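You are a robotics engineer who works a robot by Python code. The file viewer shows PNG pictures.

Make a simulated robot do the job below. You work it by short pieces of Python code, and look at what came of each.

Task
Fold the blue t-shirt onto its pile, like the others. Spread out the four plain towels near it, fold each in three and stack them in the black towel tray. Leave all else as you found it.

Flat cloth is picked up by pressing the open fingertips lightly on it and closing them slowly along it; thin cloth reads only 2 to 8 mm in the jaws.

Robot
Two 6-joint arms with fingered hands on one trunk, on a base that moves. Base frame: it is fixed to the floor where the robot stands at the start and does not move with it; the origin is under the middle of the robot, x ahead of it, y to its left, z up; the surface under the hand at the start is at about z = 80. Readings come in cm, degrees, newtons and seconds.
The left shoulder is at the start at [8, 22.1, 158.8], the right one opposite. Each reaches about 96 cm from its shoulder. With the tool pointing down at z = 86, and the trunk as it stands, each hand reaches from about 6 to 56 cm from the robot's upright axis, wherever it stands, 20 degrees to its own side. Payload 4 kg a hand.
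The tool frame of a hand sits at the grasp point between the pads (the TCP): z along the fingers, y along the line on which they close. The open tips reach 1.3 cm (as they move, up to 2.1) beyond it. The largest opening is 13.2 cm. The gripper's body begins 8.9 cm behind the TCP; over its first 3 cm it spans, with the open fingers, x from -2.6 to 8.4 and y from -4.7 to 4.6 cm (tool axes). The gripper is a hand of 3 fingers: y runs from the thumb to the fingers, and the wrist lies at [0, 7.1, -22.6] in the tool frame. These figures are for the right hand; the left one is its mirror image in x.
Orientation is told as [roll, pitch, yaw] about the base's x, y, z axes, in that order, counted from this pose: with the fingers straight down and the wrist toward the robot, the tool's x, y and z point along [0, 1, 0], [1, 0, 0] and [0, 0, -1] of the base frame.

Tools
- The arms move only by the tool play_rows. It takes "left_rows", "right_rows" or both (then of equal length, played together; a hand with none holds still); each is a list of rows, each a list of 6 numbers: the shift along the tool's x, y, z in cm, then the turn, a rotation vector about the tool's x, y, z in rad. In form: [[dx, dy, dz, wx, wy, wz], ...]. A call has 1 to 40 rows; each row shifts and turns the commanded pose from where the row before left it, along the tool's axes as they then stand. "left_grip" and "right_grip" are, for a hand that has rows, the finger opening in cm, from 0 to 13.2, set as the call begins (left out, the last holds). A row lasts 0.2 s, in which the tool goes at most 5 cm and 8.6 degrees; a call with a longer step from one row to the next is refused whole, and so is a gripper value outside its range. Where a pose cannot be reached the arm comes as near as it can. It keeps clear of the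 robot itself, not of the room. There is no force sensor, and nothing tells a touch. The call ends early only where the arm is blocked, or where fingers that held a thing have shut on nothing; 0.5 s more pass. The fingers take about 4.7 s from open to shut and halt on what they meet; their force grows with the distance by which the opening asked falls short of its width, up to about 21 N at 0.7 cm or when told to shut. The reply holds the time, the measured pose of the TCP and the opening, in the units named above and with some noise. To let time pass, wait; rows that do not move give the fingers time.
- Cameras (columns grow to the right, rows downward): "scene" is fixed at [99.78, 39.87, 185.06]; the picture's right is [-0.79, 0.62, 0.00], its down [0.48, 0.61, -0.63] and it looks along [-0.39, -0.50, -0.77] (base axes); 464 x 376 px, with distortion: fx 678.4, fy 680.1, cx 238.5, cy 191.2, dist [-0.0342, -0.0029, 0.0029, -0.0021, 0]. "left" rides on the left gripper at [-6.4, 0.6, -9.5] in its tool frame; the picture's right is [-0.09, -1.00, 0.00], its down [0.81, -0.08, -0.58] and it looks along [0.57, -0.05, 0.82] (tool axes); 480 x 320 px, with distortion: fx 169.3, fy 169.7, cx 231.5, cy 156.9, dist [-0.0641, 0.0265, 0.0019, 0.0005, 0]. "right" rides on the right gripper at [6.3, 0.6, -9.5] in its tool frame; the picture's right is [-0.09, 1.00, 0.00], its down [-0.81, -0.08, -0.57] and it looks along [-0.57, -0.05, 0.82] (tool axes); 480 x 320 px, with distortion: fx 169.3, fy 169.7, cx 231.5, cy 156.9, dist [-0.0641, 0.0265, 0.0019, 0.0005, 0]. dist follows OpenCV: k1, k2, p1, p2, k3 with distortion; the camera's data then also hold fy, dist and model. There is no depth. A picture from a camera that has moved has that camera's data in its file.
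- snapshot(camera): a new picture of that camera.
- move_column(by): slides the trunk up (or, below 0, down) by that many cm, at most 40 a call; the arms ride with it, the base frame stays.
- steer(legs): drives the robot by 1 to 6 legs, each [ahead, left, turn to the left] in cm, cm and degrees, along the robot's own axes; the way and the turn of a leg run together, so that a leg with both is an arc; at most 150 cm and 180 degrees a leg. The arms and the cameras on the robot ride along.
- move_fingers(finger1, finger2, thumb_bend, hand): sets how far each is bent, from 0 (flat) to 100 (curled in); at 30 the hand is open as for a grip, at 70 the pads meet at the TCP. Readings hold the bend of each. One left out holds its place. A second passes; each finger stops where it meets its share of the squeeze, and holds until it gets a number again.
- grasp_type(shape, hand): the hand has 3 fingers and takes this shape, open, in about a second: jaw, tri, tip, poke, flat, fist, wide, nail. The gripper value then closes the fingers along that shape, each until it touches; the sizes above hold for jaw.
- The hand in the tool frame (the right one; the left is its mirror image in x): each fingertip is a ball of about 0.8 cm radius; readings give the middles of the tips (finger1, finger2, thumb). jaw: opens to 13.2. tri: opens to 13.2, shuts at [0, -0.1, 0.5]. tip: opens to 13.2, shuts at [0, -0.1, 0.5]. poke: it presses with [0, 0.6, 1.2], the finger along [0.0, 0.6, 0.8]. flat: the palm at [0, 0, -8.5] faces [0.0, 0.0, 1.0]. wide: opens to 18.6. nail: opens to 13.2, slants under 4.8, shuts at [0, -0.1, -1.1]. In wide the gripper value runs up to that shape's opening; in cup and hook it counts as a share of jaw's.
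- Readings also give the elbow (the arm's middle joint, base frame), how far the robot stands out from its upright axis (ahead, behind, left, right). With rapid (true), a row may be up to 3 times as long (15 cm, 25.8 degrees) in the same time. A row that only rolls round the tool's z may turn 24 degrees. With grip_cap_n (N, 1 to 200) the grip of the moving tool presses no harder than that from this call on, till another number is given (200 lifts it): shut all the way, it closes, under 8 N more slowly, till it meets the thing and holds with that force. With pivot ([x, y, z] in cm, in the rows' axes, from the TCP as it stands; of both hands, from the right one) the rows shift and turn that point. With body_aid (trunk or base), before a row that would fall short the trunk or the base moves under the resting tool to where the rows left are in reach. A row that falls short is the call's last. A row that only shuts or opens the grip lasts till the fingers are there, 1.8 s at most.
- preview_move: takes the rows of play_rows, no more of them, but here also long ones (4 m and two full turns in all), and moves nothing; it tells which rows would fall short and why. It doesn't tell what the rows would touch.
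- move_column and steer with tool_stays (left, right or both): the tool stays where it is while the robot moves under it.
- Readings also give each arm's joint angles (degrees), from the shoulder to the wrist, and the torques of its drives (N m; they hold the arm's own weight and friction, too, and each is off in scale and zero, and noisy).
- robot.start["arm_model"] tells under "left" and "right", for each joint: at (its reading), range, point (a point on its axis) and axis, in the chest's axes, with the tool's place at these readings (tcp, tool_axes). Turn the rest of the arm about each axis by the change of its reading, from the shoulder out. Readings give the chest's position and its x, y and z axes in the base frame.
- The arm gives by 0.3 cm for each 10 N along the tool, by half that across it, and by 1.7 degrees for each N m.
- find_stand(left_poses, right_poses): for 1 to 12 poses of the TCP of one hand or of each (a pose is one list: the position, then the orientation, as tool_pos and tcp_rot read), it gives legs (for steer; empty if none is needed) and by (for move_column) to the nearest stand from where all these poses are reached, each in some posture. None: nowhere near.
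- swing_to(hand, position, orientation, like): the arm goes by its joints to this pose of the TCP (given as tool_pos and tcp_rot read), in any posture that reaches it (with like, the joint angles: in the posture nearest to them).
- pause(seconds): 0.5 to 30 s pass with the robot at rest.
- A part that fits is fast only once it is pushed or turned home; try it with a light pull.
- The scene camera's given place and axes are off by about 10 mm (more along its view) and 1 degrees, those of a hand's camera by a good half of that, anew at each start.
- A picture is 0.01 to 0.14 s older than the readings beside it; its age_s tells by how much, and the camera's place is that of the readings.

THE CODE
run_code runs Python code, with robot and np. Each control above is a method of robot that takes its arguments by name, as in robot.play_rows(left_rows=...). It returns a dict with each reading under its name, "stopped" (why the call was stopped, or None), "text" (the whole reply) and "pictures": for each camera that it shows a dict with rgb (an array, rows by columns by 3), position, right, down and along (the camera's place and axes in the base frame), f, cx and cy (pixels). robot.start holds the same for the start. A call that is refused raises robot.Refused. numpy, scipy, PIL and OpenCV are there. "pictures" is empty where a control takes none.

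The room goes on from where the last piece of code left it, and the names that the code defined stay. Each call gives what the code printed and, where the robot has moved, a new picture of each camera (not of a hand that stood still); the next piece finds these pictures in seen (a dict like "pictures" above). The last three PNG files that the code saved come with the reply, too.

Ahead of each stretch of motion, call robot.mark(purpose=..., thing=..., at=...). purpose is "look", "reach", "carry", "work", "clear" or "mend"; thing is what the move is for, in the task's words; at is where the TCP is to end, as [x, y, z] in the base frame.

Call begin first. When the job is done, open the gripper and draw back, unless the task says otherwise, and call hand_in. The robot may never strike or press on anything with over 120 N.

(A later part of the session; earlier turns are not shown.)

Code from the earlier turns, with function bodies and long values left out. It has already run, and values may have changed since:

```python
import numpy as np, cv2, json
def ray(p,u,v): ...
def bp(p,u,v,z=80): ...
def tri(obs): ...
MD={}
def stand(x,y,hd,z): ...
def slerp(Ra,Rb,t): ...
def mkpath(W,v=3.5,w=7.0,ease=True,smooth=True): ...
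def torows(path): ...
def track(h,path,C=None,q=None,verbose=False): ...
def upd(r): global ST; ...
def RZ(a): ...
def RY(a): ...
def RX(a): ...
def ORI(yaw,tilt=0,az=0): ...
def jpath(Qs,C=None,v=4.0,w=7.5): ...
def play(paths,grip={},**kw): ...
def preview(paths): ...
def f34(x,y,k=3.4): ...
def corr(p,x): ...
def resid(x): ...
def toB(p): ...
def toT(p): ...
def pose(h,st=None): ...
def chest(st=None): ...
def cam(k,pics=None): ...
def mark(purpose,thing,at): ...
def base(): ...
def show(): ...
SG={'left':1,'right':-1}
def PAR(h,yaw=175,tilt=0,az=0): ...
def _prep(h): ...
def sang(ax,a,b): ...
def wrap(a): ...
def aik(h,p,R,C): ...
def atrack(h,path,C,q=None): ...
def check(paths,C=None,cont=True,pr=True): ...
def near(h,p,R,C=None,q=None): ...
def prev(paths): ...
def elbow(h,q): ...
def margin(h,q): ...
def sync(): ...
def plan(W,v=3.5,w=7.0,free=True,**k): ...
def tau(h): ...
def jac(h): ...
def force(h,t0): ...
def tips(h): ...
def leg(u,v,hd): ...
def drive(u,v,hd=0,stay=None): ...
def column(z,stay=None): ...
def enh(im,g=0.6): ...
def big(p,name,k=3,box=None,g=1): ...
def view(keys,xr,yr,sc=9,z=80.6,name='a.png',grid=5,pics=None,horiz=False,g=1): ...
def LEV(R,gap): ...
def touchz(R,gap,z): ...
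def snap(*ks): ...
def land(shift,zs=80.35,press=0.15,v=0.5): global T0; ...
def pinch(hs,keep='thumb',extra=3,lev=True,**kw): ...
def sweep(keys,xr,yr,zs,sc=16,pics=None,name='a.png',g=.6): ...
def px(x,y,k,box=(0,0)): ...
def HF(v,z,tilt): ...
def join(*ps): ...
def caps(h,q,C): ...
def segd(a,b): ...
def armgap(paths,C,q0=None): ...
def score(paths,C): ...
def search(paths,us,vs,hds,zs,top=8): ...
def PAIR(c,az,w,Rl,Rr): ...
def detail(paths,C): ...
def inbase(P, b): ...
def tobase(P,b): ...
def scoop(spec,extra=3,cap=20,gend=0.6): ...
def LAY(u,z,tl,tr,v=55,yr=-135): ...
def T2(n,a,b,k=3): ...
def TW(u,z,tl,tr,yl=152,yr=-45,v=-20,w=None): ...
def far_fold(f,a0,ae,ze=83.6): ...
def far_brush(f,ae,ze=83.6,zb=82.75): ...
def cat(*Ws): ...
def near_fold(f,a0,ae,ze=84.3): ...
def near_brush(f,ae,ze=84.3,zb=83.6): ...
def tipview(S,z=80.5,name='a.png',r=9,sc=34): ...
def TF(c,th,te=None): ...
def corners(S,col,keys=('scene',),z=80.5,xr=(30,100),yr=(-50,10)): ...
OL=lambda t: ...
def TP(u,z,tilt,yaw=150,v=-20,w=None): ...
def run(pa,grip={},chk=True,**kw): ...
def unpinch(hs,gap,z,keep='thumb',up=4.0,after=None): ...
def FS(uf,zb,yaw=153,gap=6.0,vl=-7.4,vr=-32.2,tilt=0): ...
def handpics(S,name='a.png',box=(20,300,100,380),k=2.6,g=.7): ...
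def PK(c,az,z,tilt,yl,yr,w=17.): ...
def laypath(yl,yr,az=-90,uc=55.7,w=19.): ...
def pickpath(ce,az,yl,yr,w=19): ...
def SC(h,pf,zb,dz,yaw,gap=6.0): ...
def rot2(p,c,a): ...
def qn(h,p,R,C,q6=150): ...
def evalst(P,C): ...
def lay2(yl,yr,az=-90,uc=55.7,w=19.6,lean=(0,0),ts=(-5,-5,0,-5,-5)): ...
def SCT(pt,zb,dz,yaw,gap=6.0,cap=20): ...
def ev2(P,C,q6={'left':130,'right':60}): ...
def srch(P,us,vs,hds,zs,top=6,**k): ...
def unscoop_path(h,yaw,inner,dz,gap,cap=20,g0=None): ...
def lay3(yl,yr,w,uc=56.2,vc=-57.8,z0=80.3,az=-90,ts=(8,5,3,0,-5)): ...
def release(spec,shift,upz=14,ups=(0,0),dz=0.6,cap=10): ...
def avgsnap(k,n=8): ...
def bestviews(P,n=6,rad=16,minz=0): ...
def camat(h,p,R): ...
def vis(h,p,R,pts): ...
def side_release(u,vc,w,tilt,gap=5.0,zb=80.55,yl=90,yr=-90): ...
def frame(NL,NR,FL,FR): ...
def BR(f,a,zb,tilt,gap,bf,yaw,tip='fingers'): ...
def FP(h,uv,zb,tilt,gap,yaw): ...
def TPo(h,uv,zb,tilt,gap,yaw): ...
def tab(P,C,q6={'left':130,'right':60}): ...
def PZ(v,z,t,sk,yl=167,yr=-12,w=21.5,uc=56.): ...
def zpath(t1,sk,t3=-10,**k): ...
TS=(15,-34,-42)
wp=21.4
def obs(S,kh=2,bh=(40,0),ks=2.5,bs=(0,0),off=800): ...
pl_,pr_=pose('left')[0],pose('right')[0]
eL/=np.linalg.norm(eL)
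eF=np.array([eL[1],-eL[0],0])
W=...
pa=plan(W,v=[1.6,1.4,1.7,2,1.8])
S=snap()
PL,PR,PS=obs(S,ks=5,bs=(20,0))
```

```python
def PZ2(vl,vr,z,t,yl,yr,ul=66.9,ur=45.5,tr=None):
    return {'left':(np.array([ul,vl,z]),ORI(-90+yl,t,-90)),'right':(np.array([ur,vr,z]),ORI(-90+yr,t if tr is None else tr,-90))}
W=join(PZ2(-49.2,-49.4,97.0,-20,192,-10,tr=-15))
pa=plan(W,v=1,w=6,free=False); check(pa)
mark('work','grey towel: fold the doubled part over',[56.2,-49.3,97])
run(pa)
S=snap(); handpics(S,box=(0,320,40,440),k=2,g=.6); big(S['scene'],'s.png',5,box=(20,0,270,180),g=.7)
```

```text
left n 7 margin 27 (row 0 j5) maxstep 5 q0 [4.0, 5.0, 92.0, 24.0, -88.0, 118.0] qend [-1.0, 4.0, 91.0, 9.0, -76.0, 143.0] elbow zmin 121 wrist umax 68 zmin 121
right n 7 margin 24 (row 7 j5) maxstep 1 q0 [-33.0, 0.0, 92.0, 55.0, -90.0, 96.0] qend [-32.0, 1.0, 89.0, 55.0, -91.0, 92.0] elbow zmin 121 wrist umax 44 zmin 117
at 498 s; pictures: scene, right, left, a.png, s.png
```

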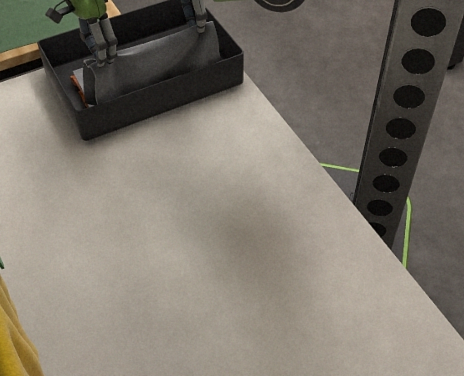

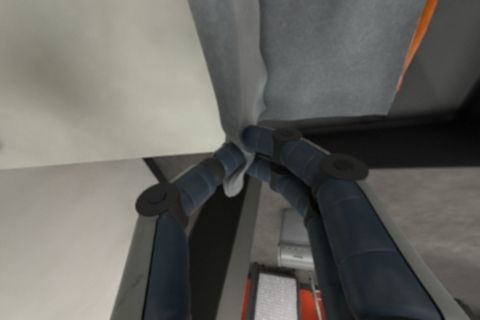

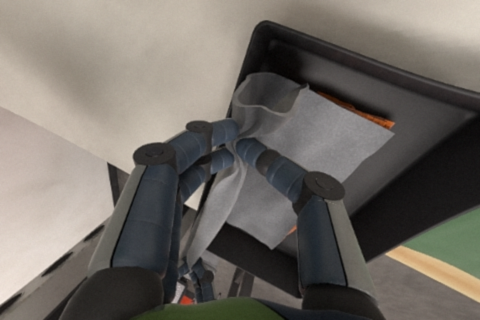

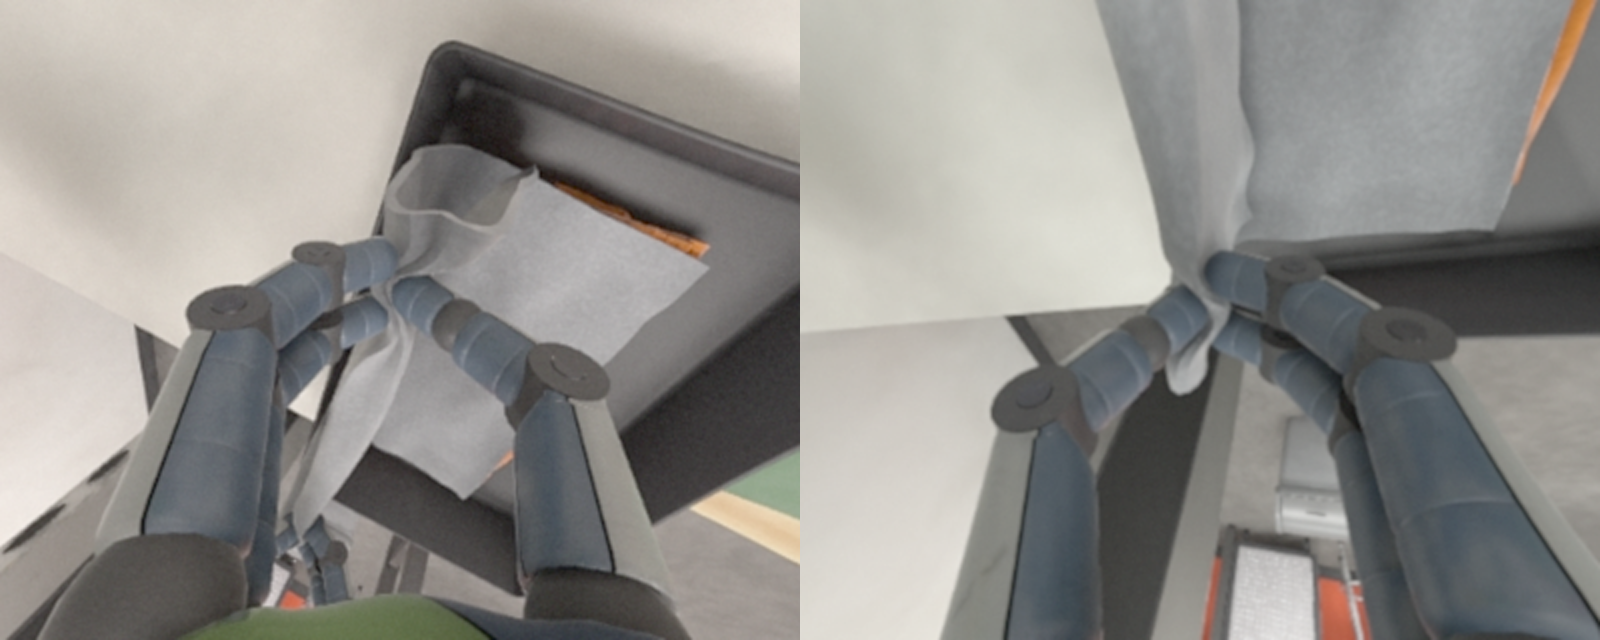

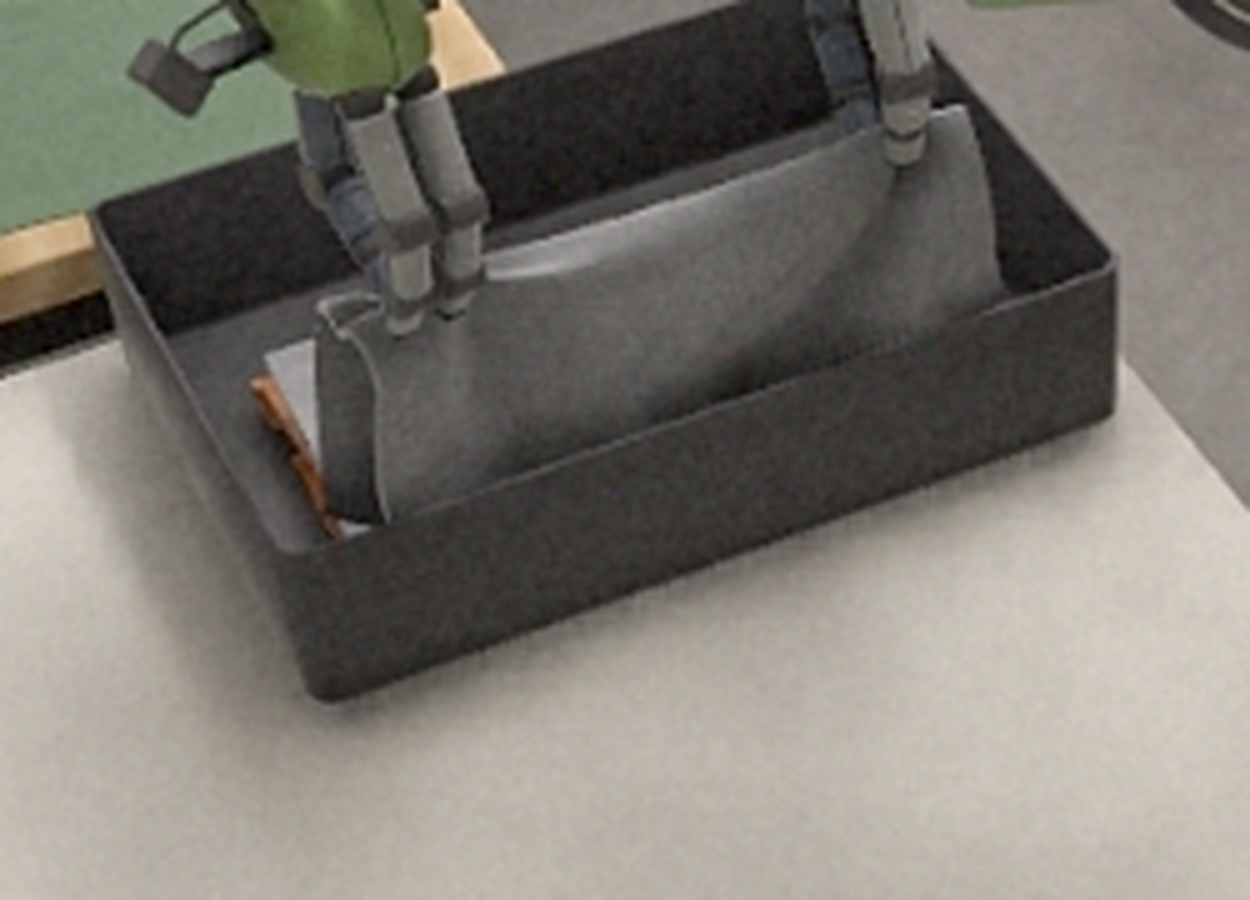

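```python
PL,PR,PS=obs(S,ks=5,bs=(20,0)); print('short far',tri([PL(536,166),PS(328,508)]))
W=join(PZ2(-51.2,-51.0,96.0,-20,192,-9,tr=-16),PZ2(-54.6,-54.0,95.1,-22,190,-8,tr=-18),PZ2(-58.5,-57.7,92.6,-24,187,-7,tr=-20),PZ2(-61.5,-60.6,89.3,-24,184,-6,tr=-22),PZ2(-63.1,-62.1,86.3,-22,182,-6))
pa=plan(W,v=1.6,w=6,free=False); check(pa); print(armgap(pa,chest()))
mark('work','grey towel: fold the doubled part over',[56.2,-62.6,86.3])
run(pa)
S=snap(); handpics(S,box=(0,320,40,440),k=2,g=.6); big(S['scene'],'s.png',5,box=(20,0,270,180),g=.7)
```

```text
short far (array([ 71.4389269 , -52.89638881,  84.36368112]), [array([-0.6,  0.9]), array([-0.5,  0.1])])
left n 14 margin 8 (row 14 j3) maxstep 7 q0 [-1.0, 4.0, 91.0, 9.0, -76.0, 143.0] qend [-12.0, 35.0, 26.0, 13.0, -46.0, 137.0] elbow zmin 121 wrist umax 67 zmin 110
right n 14 margin 16 (row 9 j5) maxstep 5 q0 [-32.0, 1.0, 89.0, 55.0, -91.0, 92.0] qend [-13.0, 19.0, 42.0, 54.0, -95.0, 56.0] elbow zmin 121 wrist umax 45 zmin 105
8.3319361914003
at 502 s; pictures: scene, right, left, a.png, s.png
```

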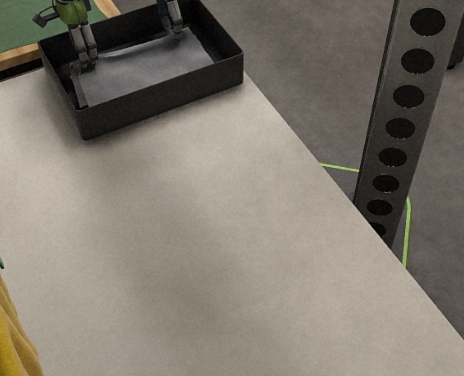

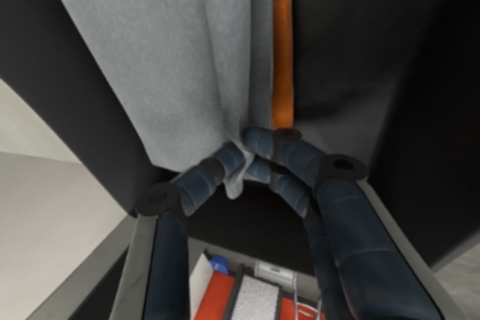

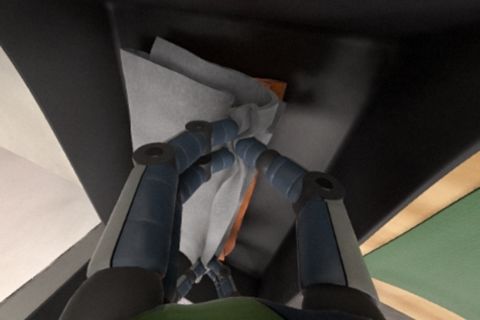

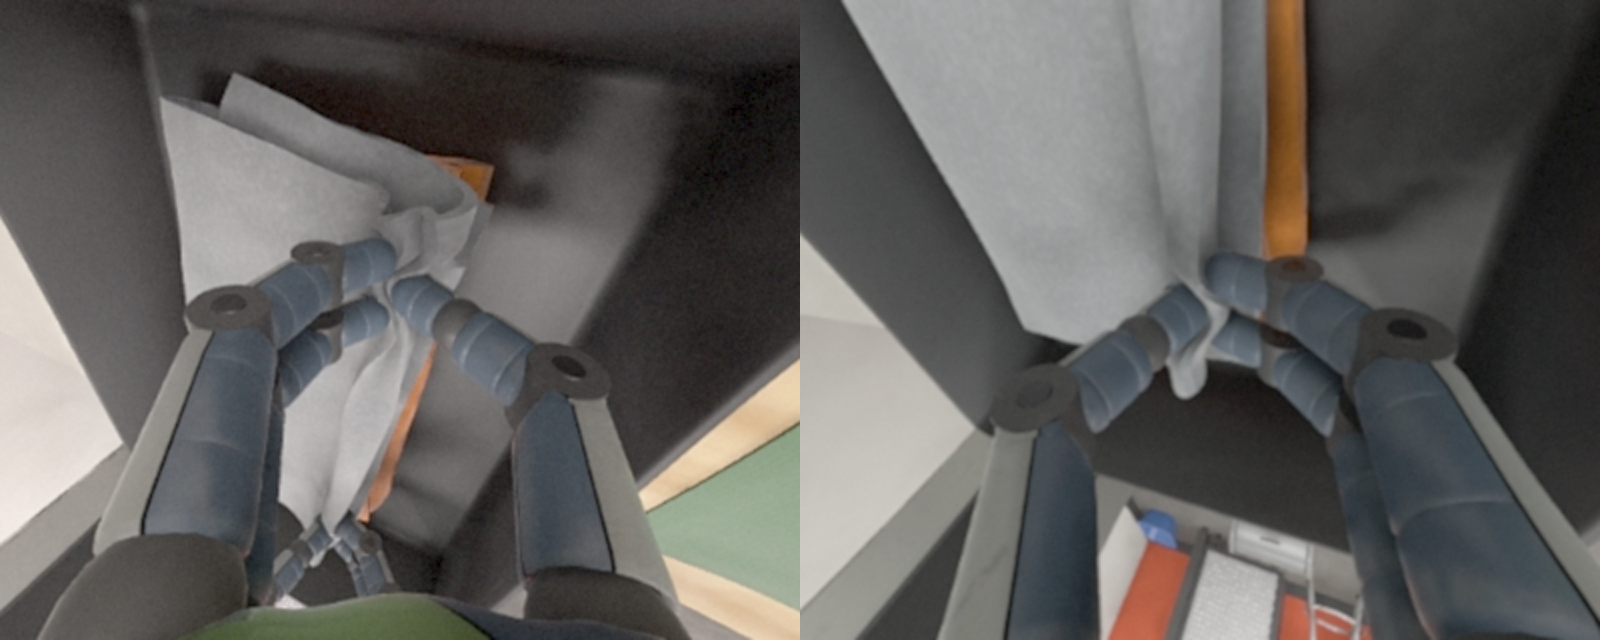

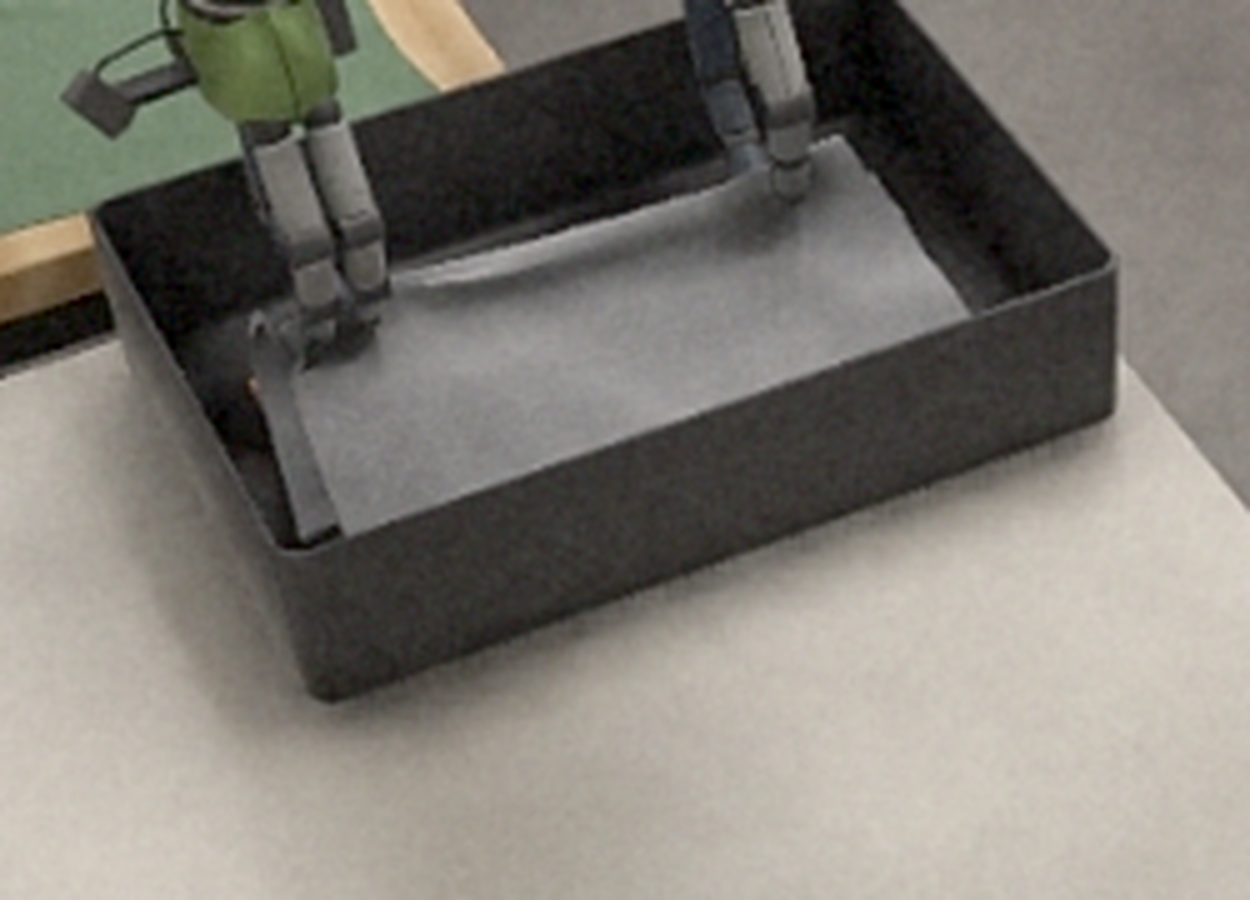

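```python
pa=release({'left':(88,'fingers',3.8,85.0),'right':(-98,'thumb',3.8,85.0)},{'left':(0.4,-0.2),'right':(-0.2,-0.2)},upz=14,ups=(0,5),dz=0.7,cap=14)
check(pa)
mark('clear','grey towel',pa['left'][-1][0]*.5+pa['right'][-1][0]*.5)
run(pa,{'left':3.8,'right':3.8})
S={k:avgsnap(k,4) for k in ('scene','left','right')}
handpics(S,box=(0,320,40,440),k=2,g=.6); big(S['scene'],'s.png',5,box=(20,0,270,180),g=.7)
view(['left','right'],(33,79),(-75,-42),sc=18,z=84.5,pics=S,name='b.png',g=.7,horiz=True)
```

```text
left n 15 margin 9 (row 0 j3) maxstep 10 q0 [-12.0, 34.0, 27.0, 13.0, -47.0, 137.0] qend [-5.0, 12.0, 86.0, 24.0, -75.0, 132.0] elbow zmin 123 wrist umax 67 zmin 109
right n 15 margin 12 (row 15 j5) maxstep 8 q0 [-13.0, 19.0, 43.0, 54.0, -96.0, 56.0] qend [-22.0, 2.0, 95.0, 48.0, -103.0, 87.0] elbow zmin 121 wrist umax 45 zmin 105
at 505 s; pictures: scene, right, left, a.png, s.png, b.png
```

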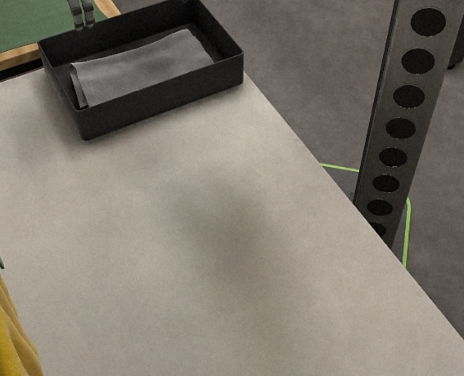

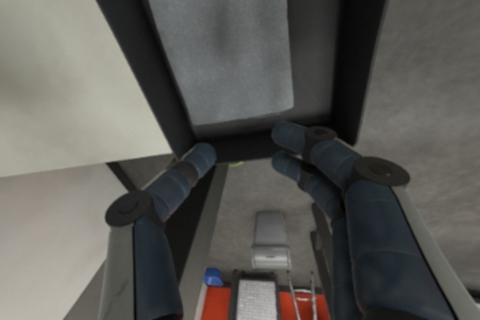

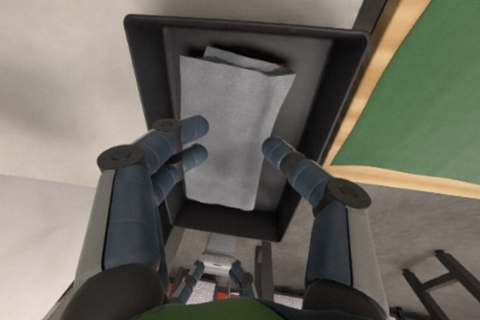

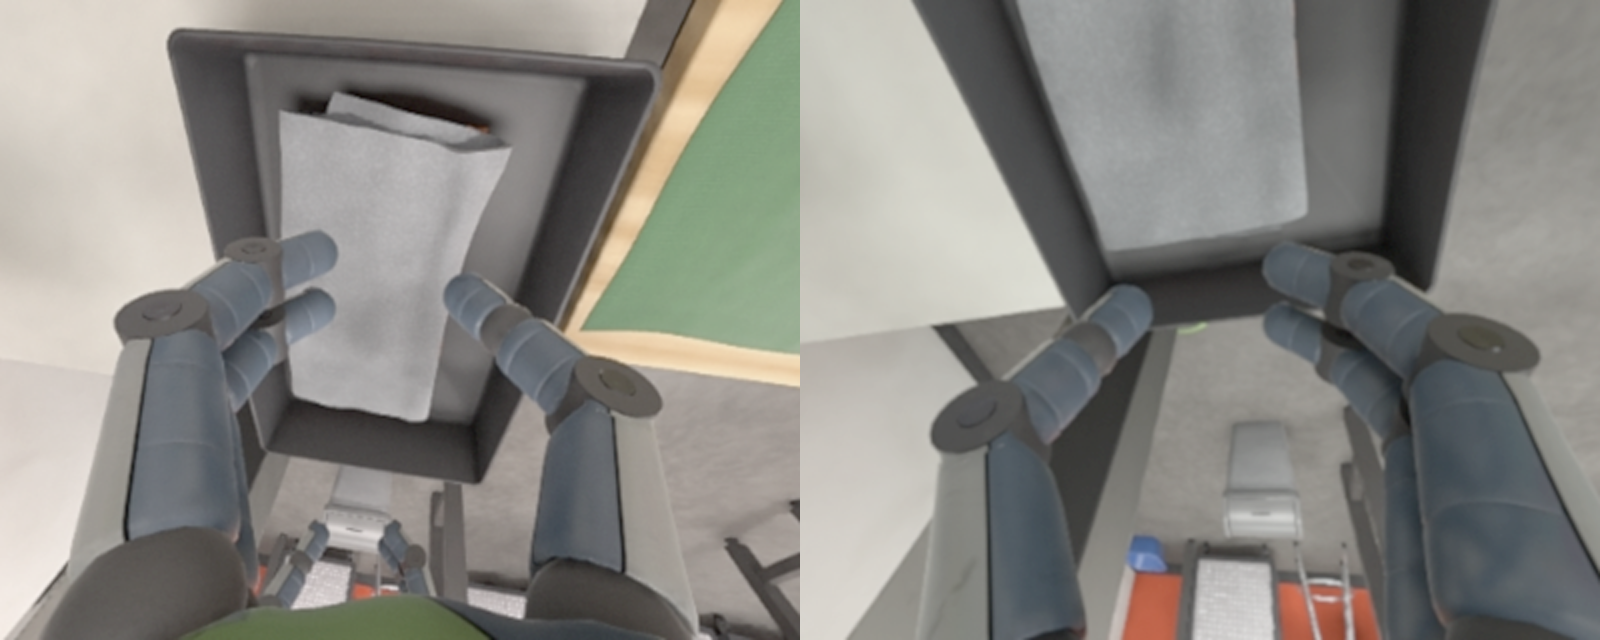

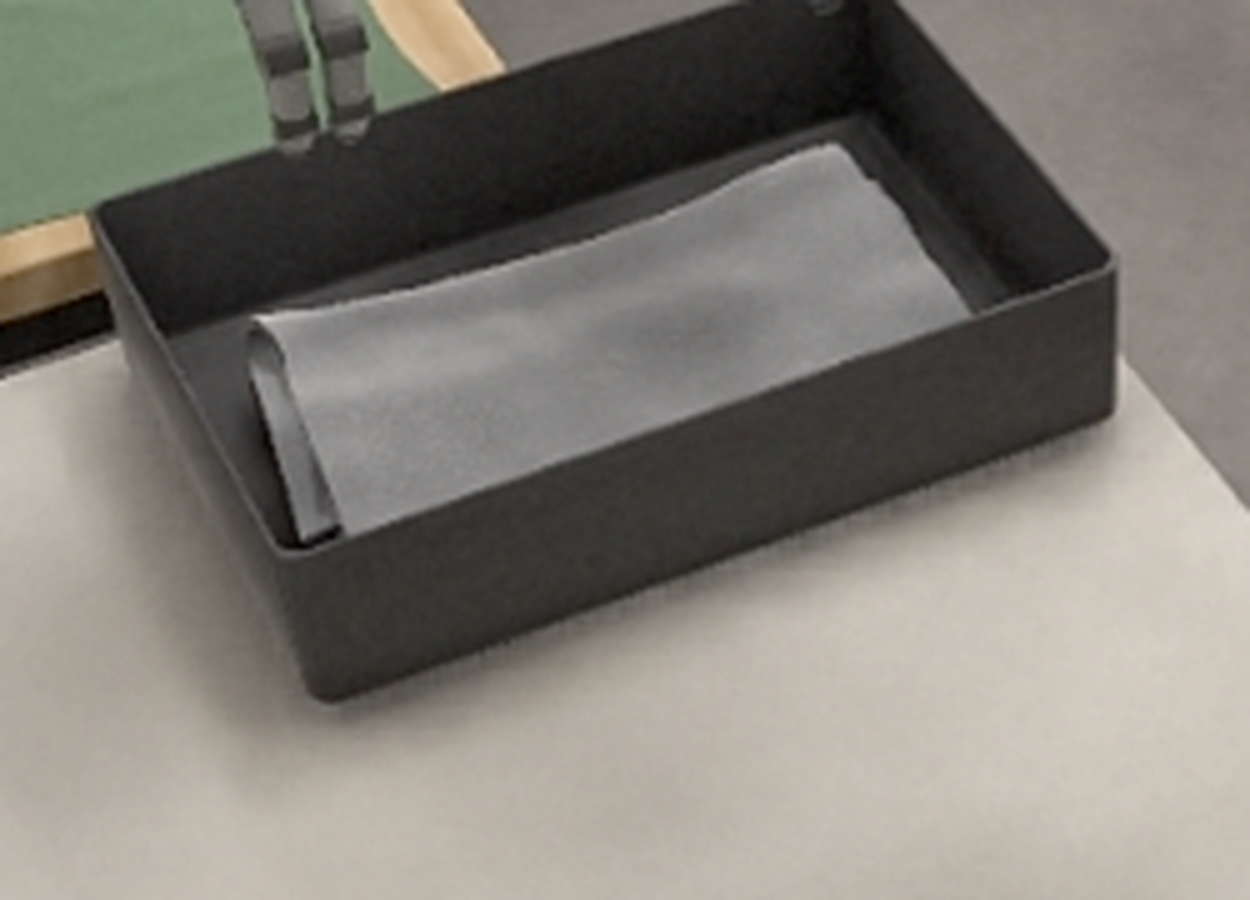

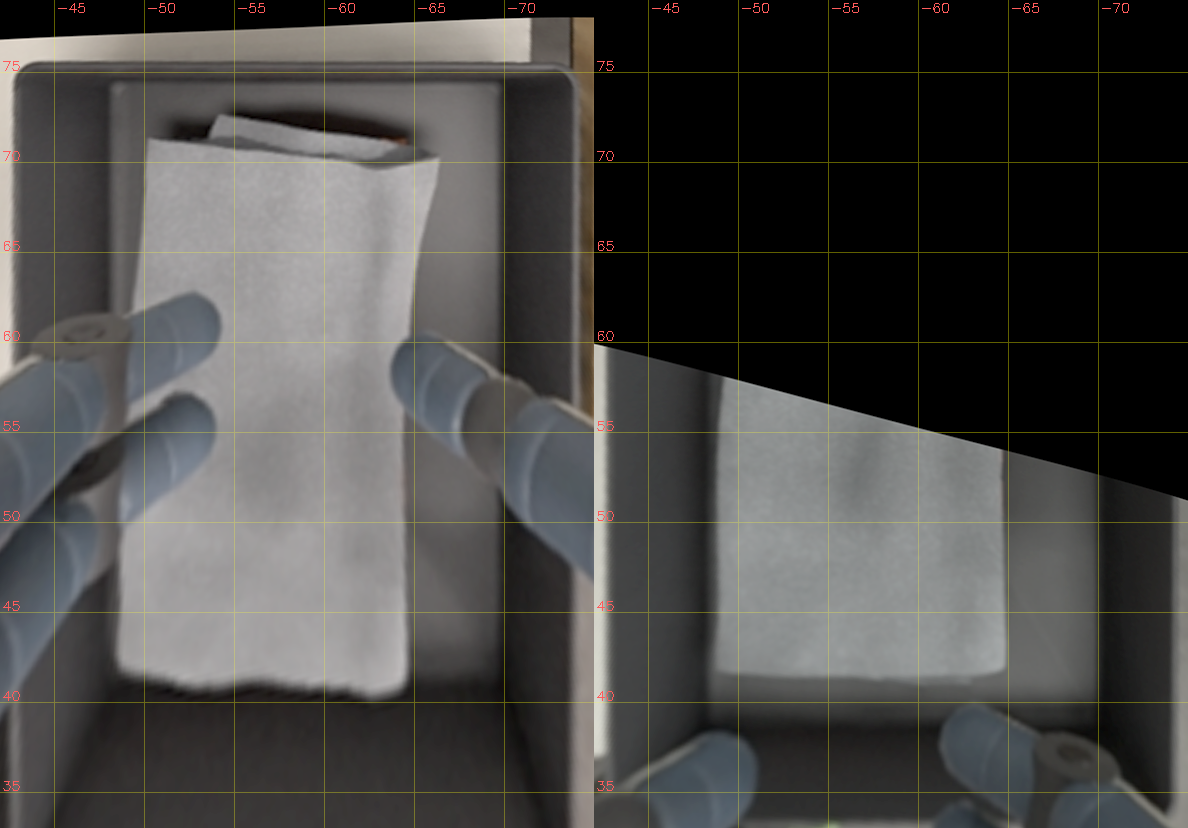

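```python
def SGR(h,inw,pitch,yaw=90): return RZ(-SG[h]*inw)@ORI(SG[h]*yaw,90-pitch,0)
def RP(u,z,inw,pitch,w,vc=-19.3,yaw=90): return {h:(np.array([u,vc+SG[h]*w/2,z]),SGR(h,inw,pitch,yaw)) for h in SG}
P=join(RP(90,108,35,15,36),RP(97,108,45,10,24),RP(80,108,35,25,24),RP(60,102,20,50,24),RP(48,90,8,70,24),RP(41,83,0,85,24))
for st in [(25,-20,0,158.5),(20,-20,0,158.5),(25,-24,4,158.5),(20,-20,0,148),(14,-20,0,138)]:
    print(st); tab(P,stand(*st),{'left':90,'right':90})
print(MD['left'].keys() if isinstance(MD['left'],dict) else '')
print([ (j['range']) for j in robot.start['arm_model']['left']['joints']] if 'joints' in robot.start['arm_model']['left'] else robot.start['arm_model']['left'].keys())
```

```text
(25, -20, 0, 158.5)
[ 90.  -19.3 108. ]   l [19, 13, 67, 78, -93, 0] m22  r [17, 13, 68, 78, -92, 0] m23
[ 97.  -19.3 108. ]   l [12, 38, 24, 80, -93, -22] m6  r [11, 36, 27, 80, -92, -21] m9
[ 80.  -19.3 108. ]   l [13, -4, 95, 71, -91, 17] m24  r [11, -5, 95, 71, -89, 18] m26
[ 60.  -19.3 102. ]   l [8, -34, 120, 54, -80, 40] m1  r [3, -35, 120, 54, -76, 43] m5
[ 48.  -19.3  90. ]   l [-9, -41, 109, 49, -58, 61] m19  r [-17, -41, 108, 48, -53, 67] m25
[ 41.  -19.3  83. ]   l [-22, -39, 97, 50, -49, 79] m27  r [-31, -38, 96, 49, -43, 86] m28
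(20, -20, 0, 158.5)
[ 90.  -19.3 108. ]   l [17, 23, 54, 78, -90, -4] m25  r [16, 22, 55, 78, -89, -3] m26
[ 97.  -19.3 108. ]   l --  r --
[ 80.  -19.3 108. ]   l [12, 3, 87, 71, -89, 17] m26  r [10, 3, 87, 71, -88, 18] m27
[ 60.  -19.3 102. ]   l [6, -27, 116, 54, -80, 44] m4  r [2, -27, 116, 53, -78, 46] m6
[ 48.  -19.3  90. ]   l [-6, -34, 106, 47, -63, 62] m14  r [-11, -34, 106, 47, -60, 66] m18
[ 41.  -19.3  83. ]   l [-12, -33, 95, 47, -58, 76] m19  r [-18, -32, 94, 47, -54, 80] m24
(25, -24, 4, 158.5)
[ 90.  -19.3 108. ]   l [18, 19, 60, 77, -96, -3] m19  r [18, 9, 74, 79, -88, 2] m27
[ 97.  -19.3 108. ]   l --  r [11, 29, 40, 82, -90, -15] m22
[ 80.  -19.3 108. ]   l [14, -1, 91, 71, -96, 15] m19  r [10, -8, 98, 71, -84, 19] m22
[ 60.  -19.3 102. ]   l [14, -31, 118, 54, -89, 35] m-3  r [-6, -37, 121, 53, -65, 50] m14
[ 48.  -19.3  90. ]   l [8, -39, 108, 46, -74, 47] m-0  r [-37, -40, 108, 41, -37, 90] m26
[ 41.  -19.3  83. ]   l [4, -37, 96, 44, -68, 59] m4  r [-53, -37, 96, 39, -28, 116] m29
(20, -20, 0, 148)
[ 90.  -19.3 108. ]   l [17, 19, 77, 79, -94, 15] m21  r [16, 19, 78, 79, -93, 16] m22
[ 97.  -19.3 108. ]   l [11, 38, 43, 81, -95, -3] m20  r [10, 37, 44, 82, -94, -3] m21
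[ 80.  -19.3 108. ]   l [12, 4, 104, 72, -95, 33] m20  r [10, 3, 104, 71, -93, 34] m22
[ 60.  -19.3 102. ]   l [6, -26, 133, 52, -91, 58] m5  r [2, -26, 133, 52, -89, 60] m6
[ 48.  -19.3  90. ]   l [-6, -39, 126, 43, -74, 74] m15  r [-11, -39, 126, 42, -71, 78] m20
[ 41.  -19.3  83. ]   l [-12, -40, 117, 41, -68, 88] m22  r [-18, -40, 117, 41, -65, 93] m26
(14, -20, 0, 138)
[ 90.  -19.3 108. ]   l [15, 30, 76, 79, -94, 26] m21  r [14, 30, 77, 79, -93, 26] m22
[ 97.  -19.3 108. ]   l [10, 50, 38, 82, -95, 4] m20  r [9, 49, 39, 82, -94, 4] m21
[ 80.  -19.3 108. ]   l [10, 17, 104, 73, -98, 47] m17  r [9, 17, 104, 72, -97, 47] m18
[ 60.  -19.3 102. ]   l [5, -9, 138, 54, -104, 77] m9  r [2, -9, 138, 53, -102, 78] m9
[ 48.  -19.3  90. ]   l [-4, -28, 138, 41, -92, 87] m9  r [-8, -28, 138, 40, -90, 90] m9
[ 41.  -19.3  83. ]   l [-8, -33, 131, 39, -87, 98] m16  r [-12, -33, 131, 38, -85, 101] m16
dict_keys(['at', 'rg', 'pt', 'ax', 'tcp', 'R', 'S', 'wt', 'phi0', 'L1', 'L2', 'a1', 'a2'])
dict_keys(['at', 'range', 'point', 'axis', 'slides', 'tcp', 'tool_axes'])
at 505 s; pictures: none, as the robot has not moved
```

```python
mark('reach','green towel lower corners',[97,-19.3,108])
drive(25,-19.5,0); show()
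W=join(RP(86,107,25,18,36))
pa=plan(W,v=4,w=8); check(pa); print(armgap(pa,chest()))
run(pa,{'left':5,'right':5})
SR1={k:avgsnap(k,4) for k in ('scene','left','right')}
big(SR1['left'],'l.png',3,g=.7); big(SR1['right'],'r.png',3,g=.7); big(SR1['scene'],'s.png',2.5)
```

```text
t 507.7 stopped None base(T) [ 25.  -19.6   0.4] chest z 158.46
  left [ 81.36  -3.98 100.11] z [-0.08  0.1  -0.99] y [-0.63  0.76  0.13] gap 3.84 q [-5.0, 11.0, 87.0, 24.0, -75.0, 133.0]
  right [ 64.21 -18.02  99.98] z [-0.07  0.11 -0.99] y [ 0.55 -0.82 -0.13] gap 3.84 q [-22.0, 2.0, 95.0, 48.0, -103.0, 88.0]
left n 15 margin 30 (row 10 j2) maxstep 11 q0 [-5.0, 12.0, 86.0, 24.0, -75.0, 133.0] qend [17.0, 1.0, 83.0, 77.0, -83.0, 8.0] elbow zmin 121 wrist umax 79 zmin 114
right n 15 margin 12 (row 0 j5) maxstep 7 q0 [-22.0, 2.0, 95.0, 48.0, -103.0, 87.0] qend [18.0, 1.0, 84.0, 77.0, -83.0, 8.0] elbow zmin 121 wrist umax 70 zmin 114
9.196391745136182
at 511 s; pictures: scene, right, left, l.png, r.png, s.png
```

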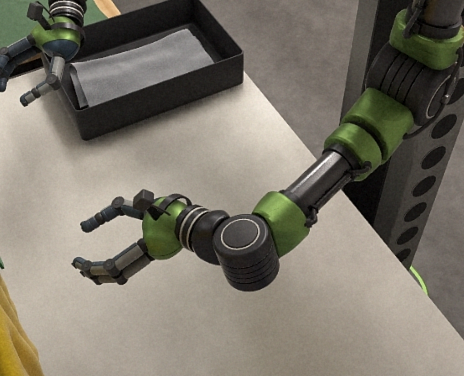

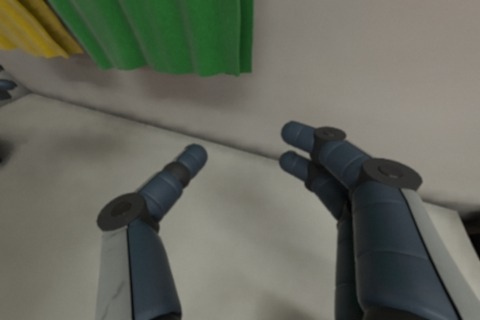

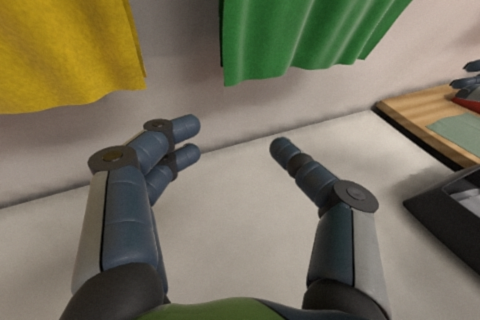

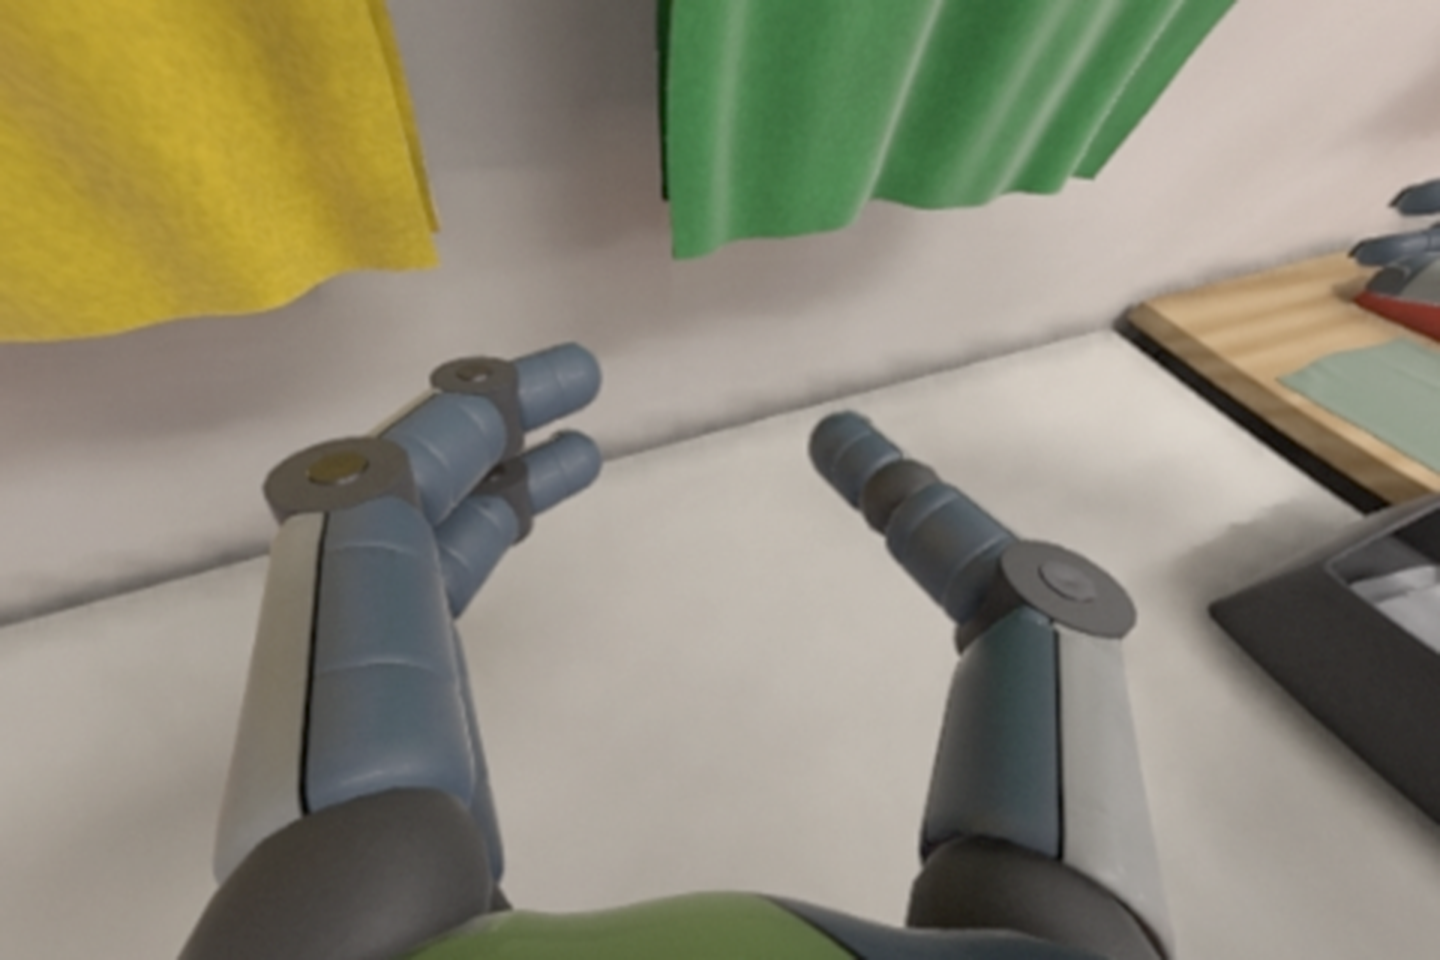

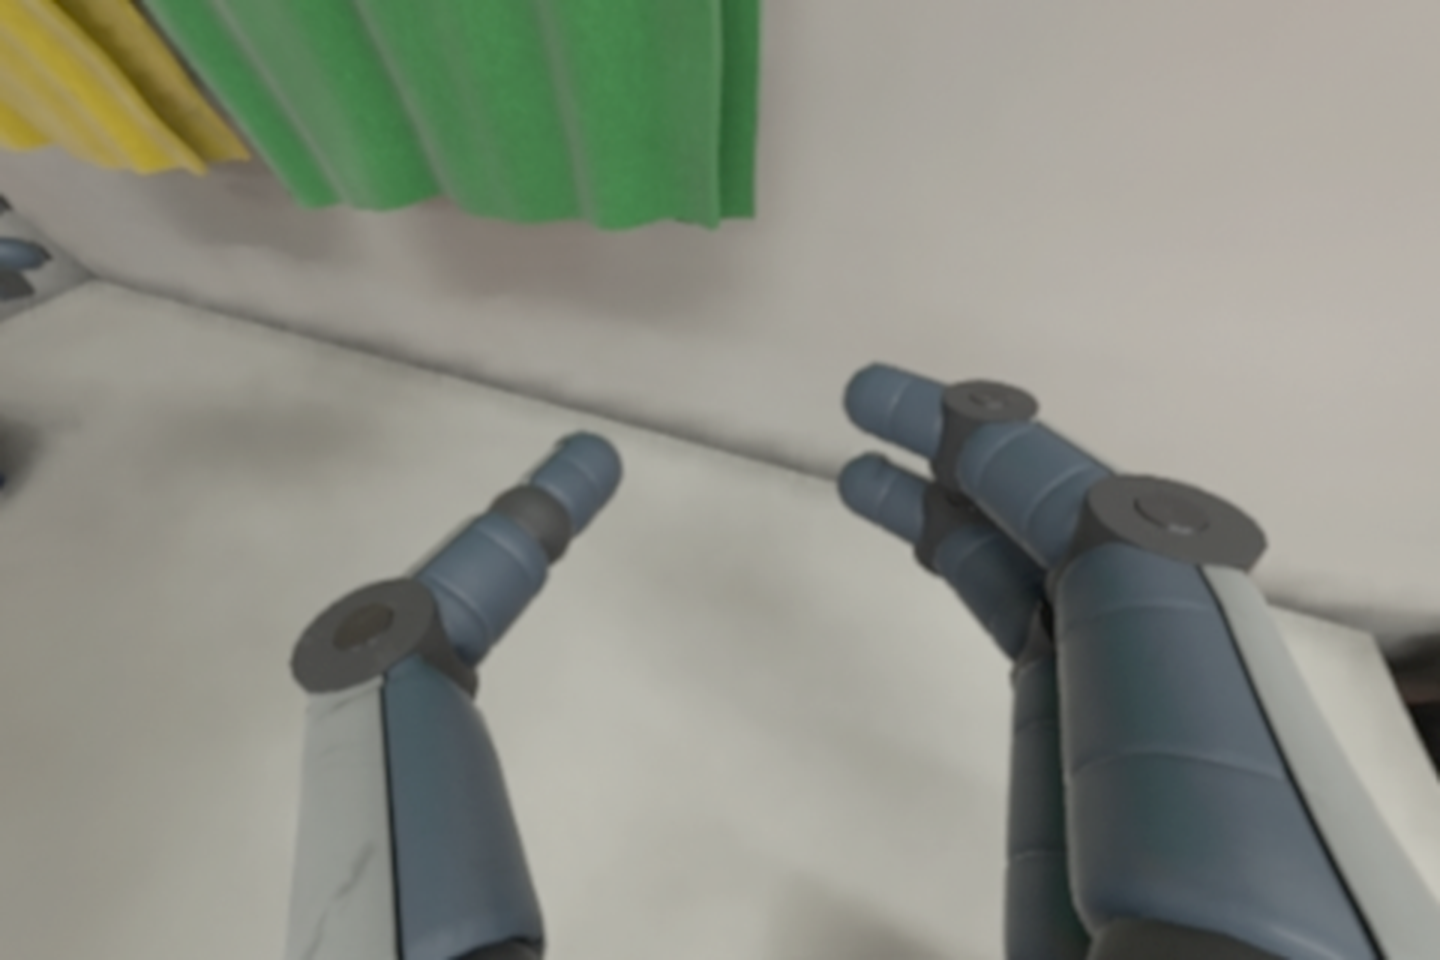

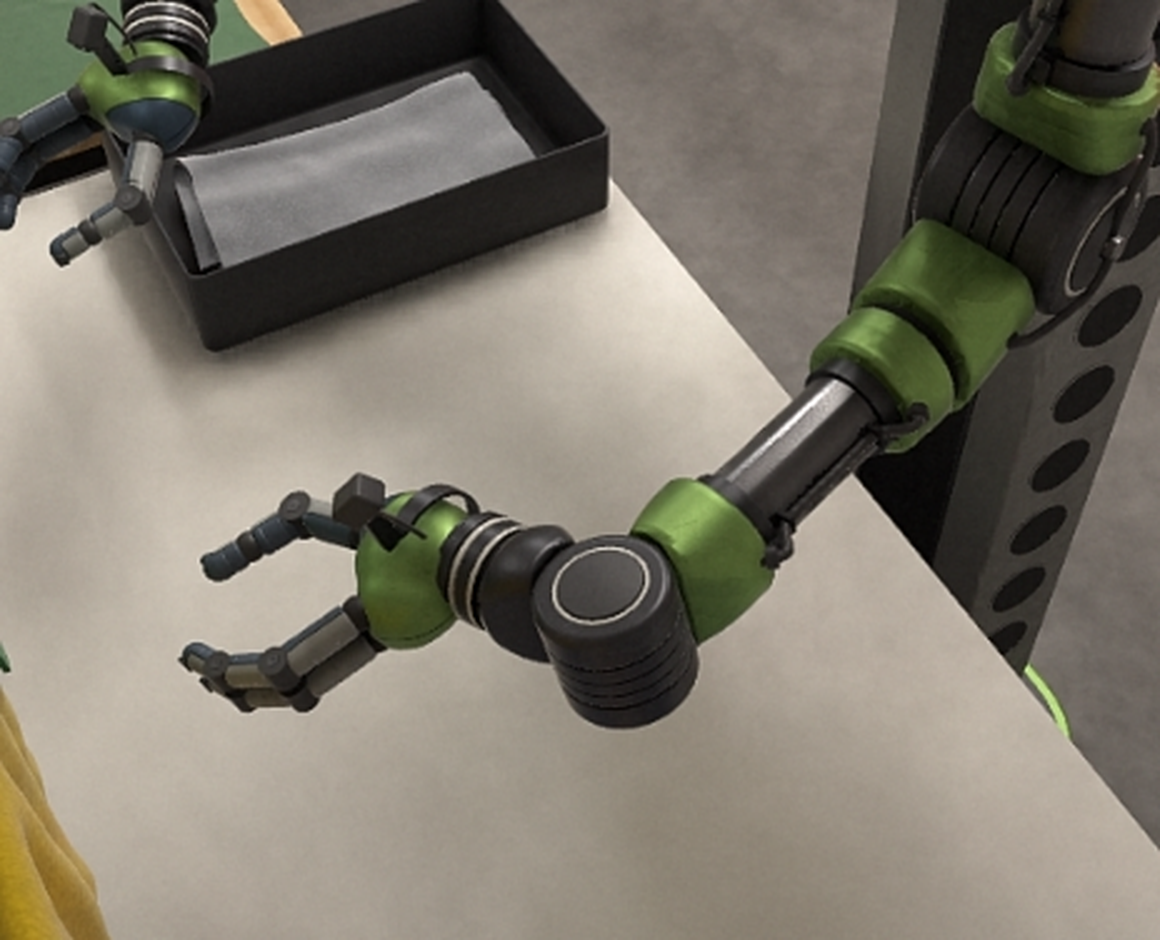

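```python
PL,PR,PS=obs(SR1,kh=3,bh=(0,0),off=0)
for n,o in [('G front-left',[PL(674,259),PR(302,207)]),('G front-left+scene',[PL(674,259),PR(302,207),PS(8,671)]),('G front-right',[PL(1094,179),PR(715,228)]),('Y front-right',[PL(437,266),PR(204,174)]),('Y back-right',[PL(438,231),PR(250,159)])]:
    X,e=tri(o); print(n,X.round(1),e)
def onray(o,u):
    d=ray(*o); p=o[0]['position']; return (p+d*(u-p[0])/d[0]).round(1)
for u in (99,100,101,102,103): print(u,'G back-left',onray(PL(664,198),u),'G back-right',onray(PR(754,216),u))
# hem of the front layer at z = corner height
X,_=tri([PL(674,259),PR(302,207)]); zc=X[2]
print([bp(*PL(*xy),z=zc)[:2].round(1).tolist() for xy in [(674,259),(700,256),(735,240),(790,236),(845,228),(875,199),(920,208),(975,206),(1005,191),(1050,193),(1075,176),(1094,179)]])
print([bp(*PR(*xy),z=zc)[:2].round(1).tolist() for xy in [(302,207),(340,204),(375,211),(440,197),(470,213),(530,222),(580,218),(610,229),(650,224),(675,219),(700,225),(715,228)]])
print('front-left edge top',[onray(PL(672,0),u).tolist() for u in (96,97,98)],'front-right edge top',[onray(PR(722,0),u).tolist() for u in (96,97,98)])
```

```text
G front-left [ 97.6  -5.4 104.4] [array([-0.1, -0.5]), array([0. , 0.4])]
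G front-left+scene [ 97.5  -5.3 104.4] [array([-0.1,  0.2]), array([-0.9,  0.7]), array([-1.6, -0.3])]
G front-right [ 98.  -32.  105.8] [array([ 0.1, -0.5]), array([-0.1,  0.6])]
Y front-right [ 98.2   3.9 105.3] [array([-0.3, -0.9]), array([0.1, 0.6])]
Y back-right [101.2   3.6 105. ] [array([-0.3, -0.9]), array([0.1, 0.6])]
99 G back-left [ 99.   -5.3 106.3] G back-right [ 99.  -33.4 106. ]
100 G back-left [100.   -5.7 105.8] G back-right [100.  -33.  105.5]
101 G back-left [101.   -6.1 105.3] G back-right [101.  -32.7 105. ]
102 G back-left [102.   -6.6 104.8] G back-right [102.  -32.3 104.4]
103 G back-left [103.   -7.  104.3] G back-right [103.  -32.  103.9]
[[97.5, -5.3], [97.5, -6.5], [98.3, -8.6], [98.1, -11.4], [98.2, -14.7], [100.5, -18.3], [99.2, -20.4], [98.8, -24.1], [100.0, -27.8], [99.3, -30.9], [100.9, -35.2], [100.3, -36.4]]
[[97.8, -5.2], [98.6, -7.7], [98.3, -10.9], [100.5, -14.0], [99.3, -17.3], [99.1, -21.4], [100.0, -23.9], [99.4, -26.0], [100.2, -27.7], [100.9, -28.7], [100.7, -30.1], [100.6, -30.9]]
front-left edge top [[96.0, -4.0, 113.2], [97.0, -4.4, 113.0], [98.0, -4.8, 112.8]] front-right edge top [[96.0, -33.6, 113.3], [97.0, -33.2, 113.1], [98.0, -32.8, 112.9]]
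at 511 s; pictures: none, as the robot has not moved
```

```python
inw,pit=43,14
GP={'left':np.array([97.5,-5.2-2.2,104.4+3.0]),'right':np.array([98.0,-32.3+2.2,105.8+3.0])}
def GR(back,GP=GP): return {h:(GP[h]-SGR(h,inw,pit)[:,2]*(0.5+back),SGR(h,inw,pit)) for h in SG}
tab(join(GR(4.5),GR(0)),chest(),{'left':0,'right':0})
pa=plan(join(GR(5.5),GR(3.0)),v=[3,1.5]); check(pa)
mark('reach','green towel lower corners',GP['left']*.5+GP['right']*.5)
run(pa,{'left':4,'right':4})
S=snap('left','right'); handpics(S,box=(0,240,100,380),k=2.8,g=.7)
```

```text
[ 94.2 -18.8 109.3]   l [14, 25, 51, 77, -96, -6] m19  r [14, 24, 55, 78, -95, -3] m20
[ 97.4 -18.8 108.2]   l [11, 33, 35, 78, -90, -13] m17  r [10, 31, 41, 79, -90, -9] m23
left n 7 margin 19 (row 4 j5) maxstep 10 q0 [17.0, 1.0, 83.0, 77.0, -83.0, 8.0] qend [13.0, 27.0, 47.0, 78.0, -94.0, -8.0] elbow zmin 121 wrist umax 84 zmin 114
right n 7 margin 20 (row 4 j5) maxstep 9 q0 [18.0, 1.0, 84.0, 77.0, -83.0, 8.0] qend [13.0, 26.0, 51.0, 78.0, -94.0, -5.0] elbow zmin 121 wrist umax 84 zmin 114
at 514 s; pictures: scene, right, left, a.png
```

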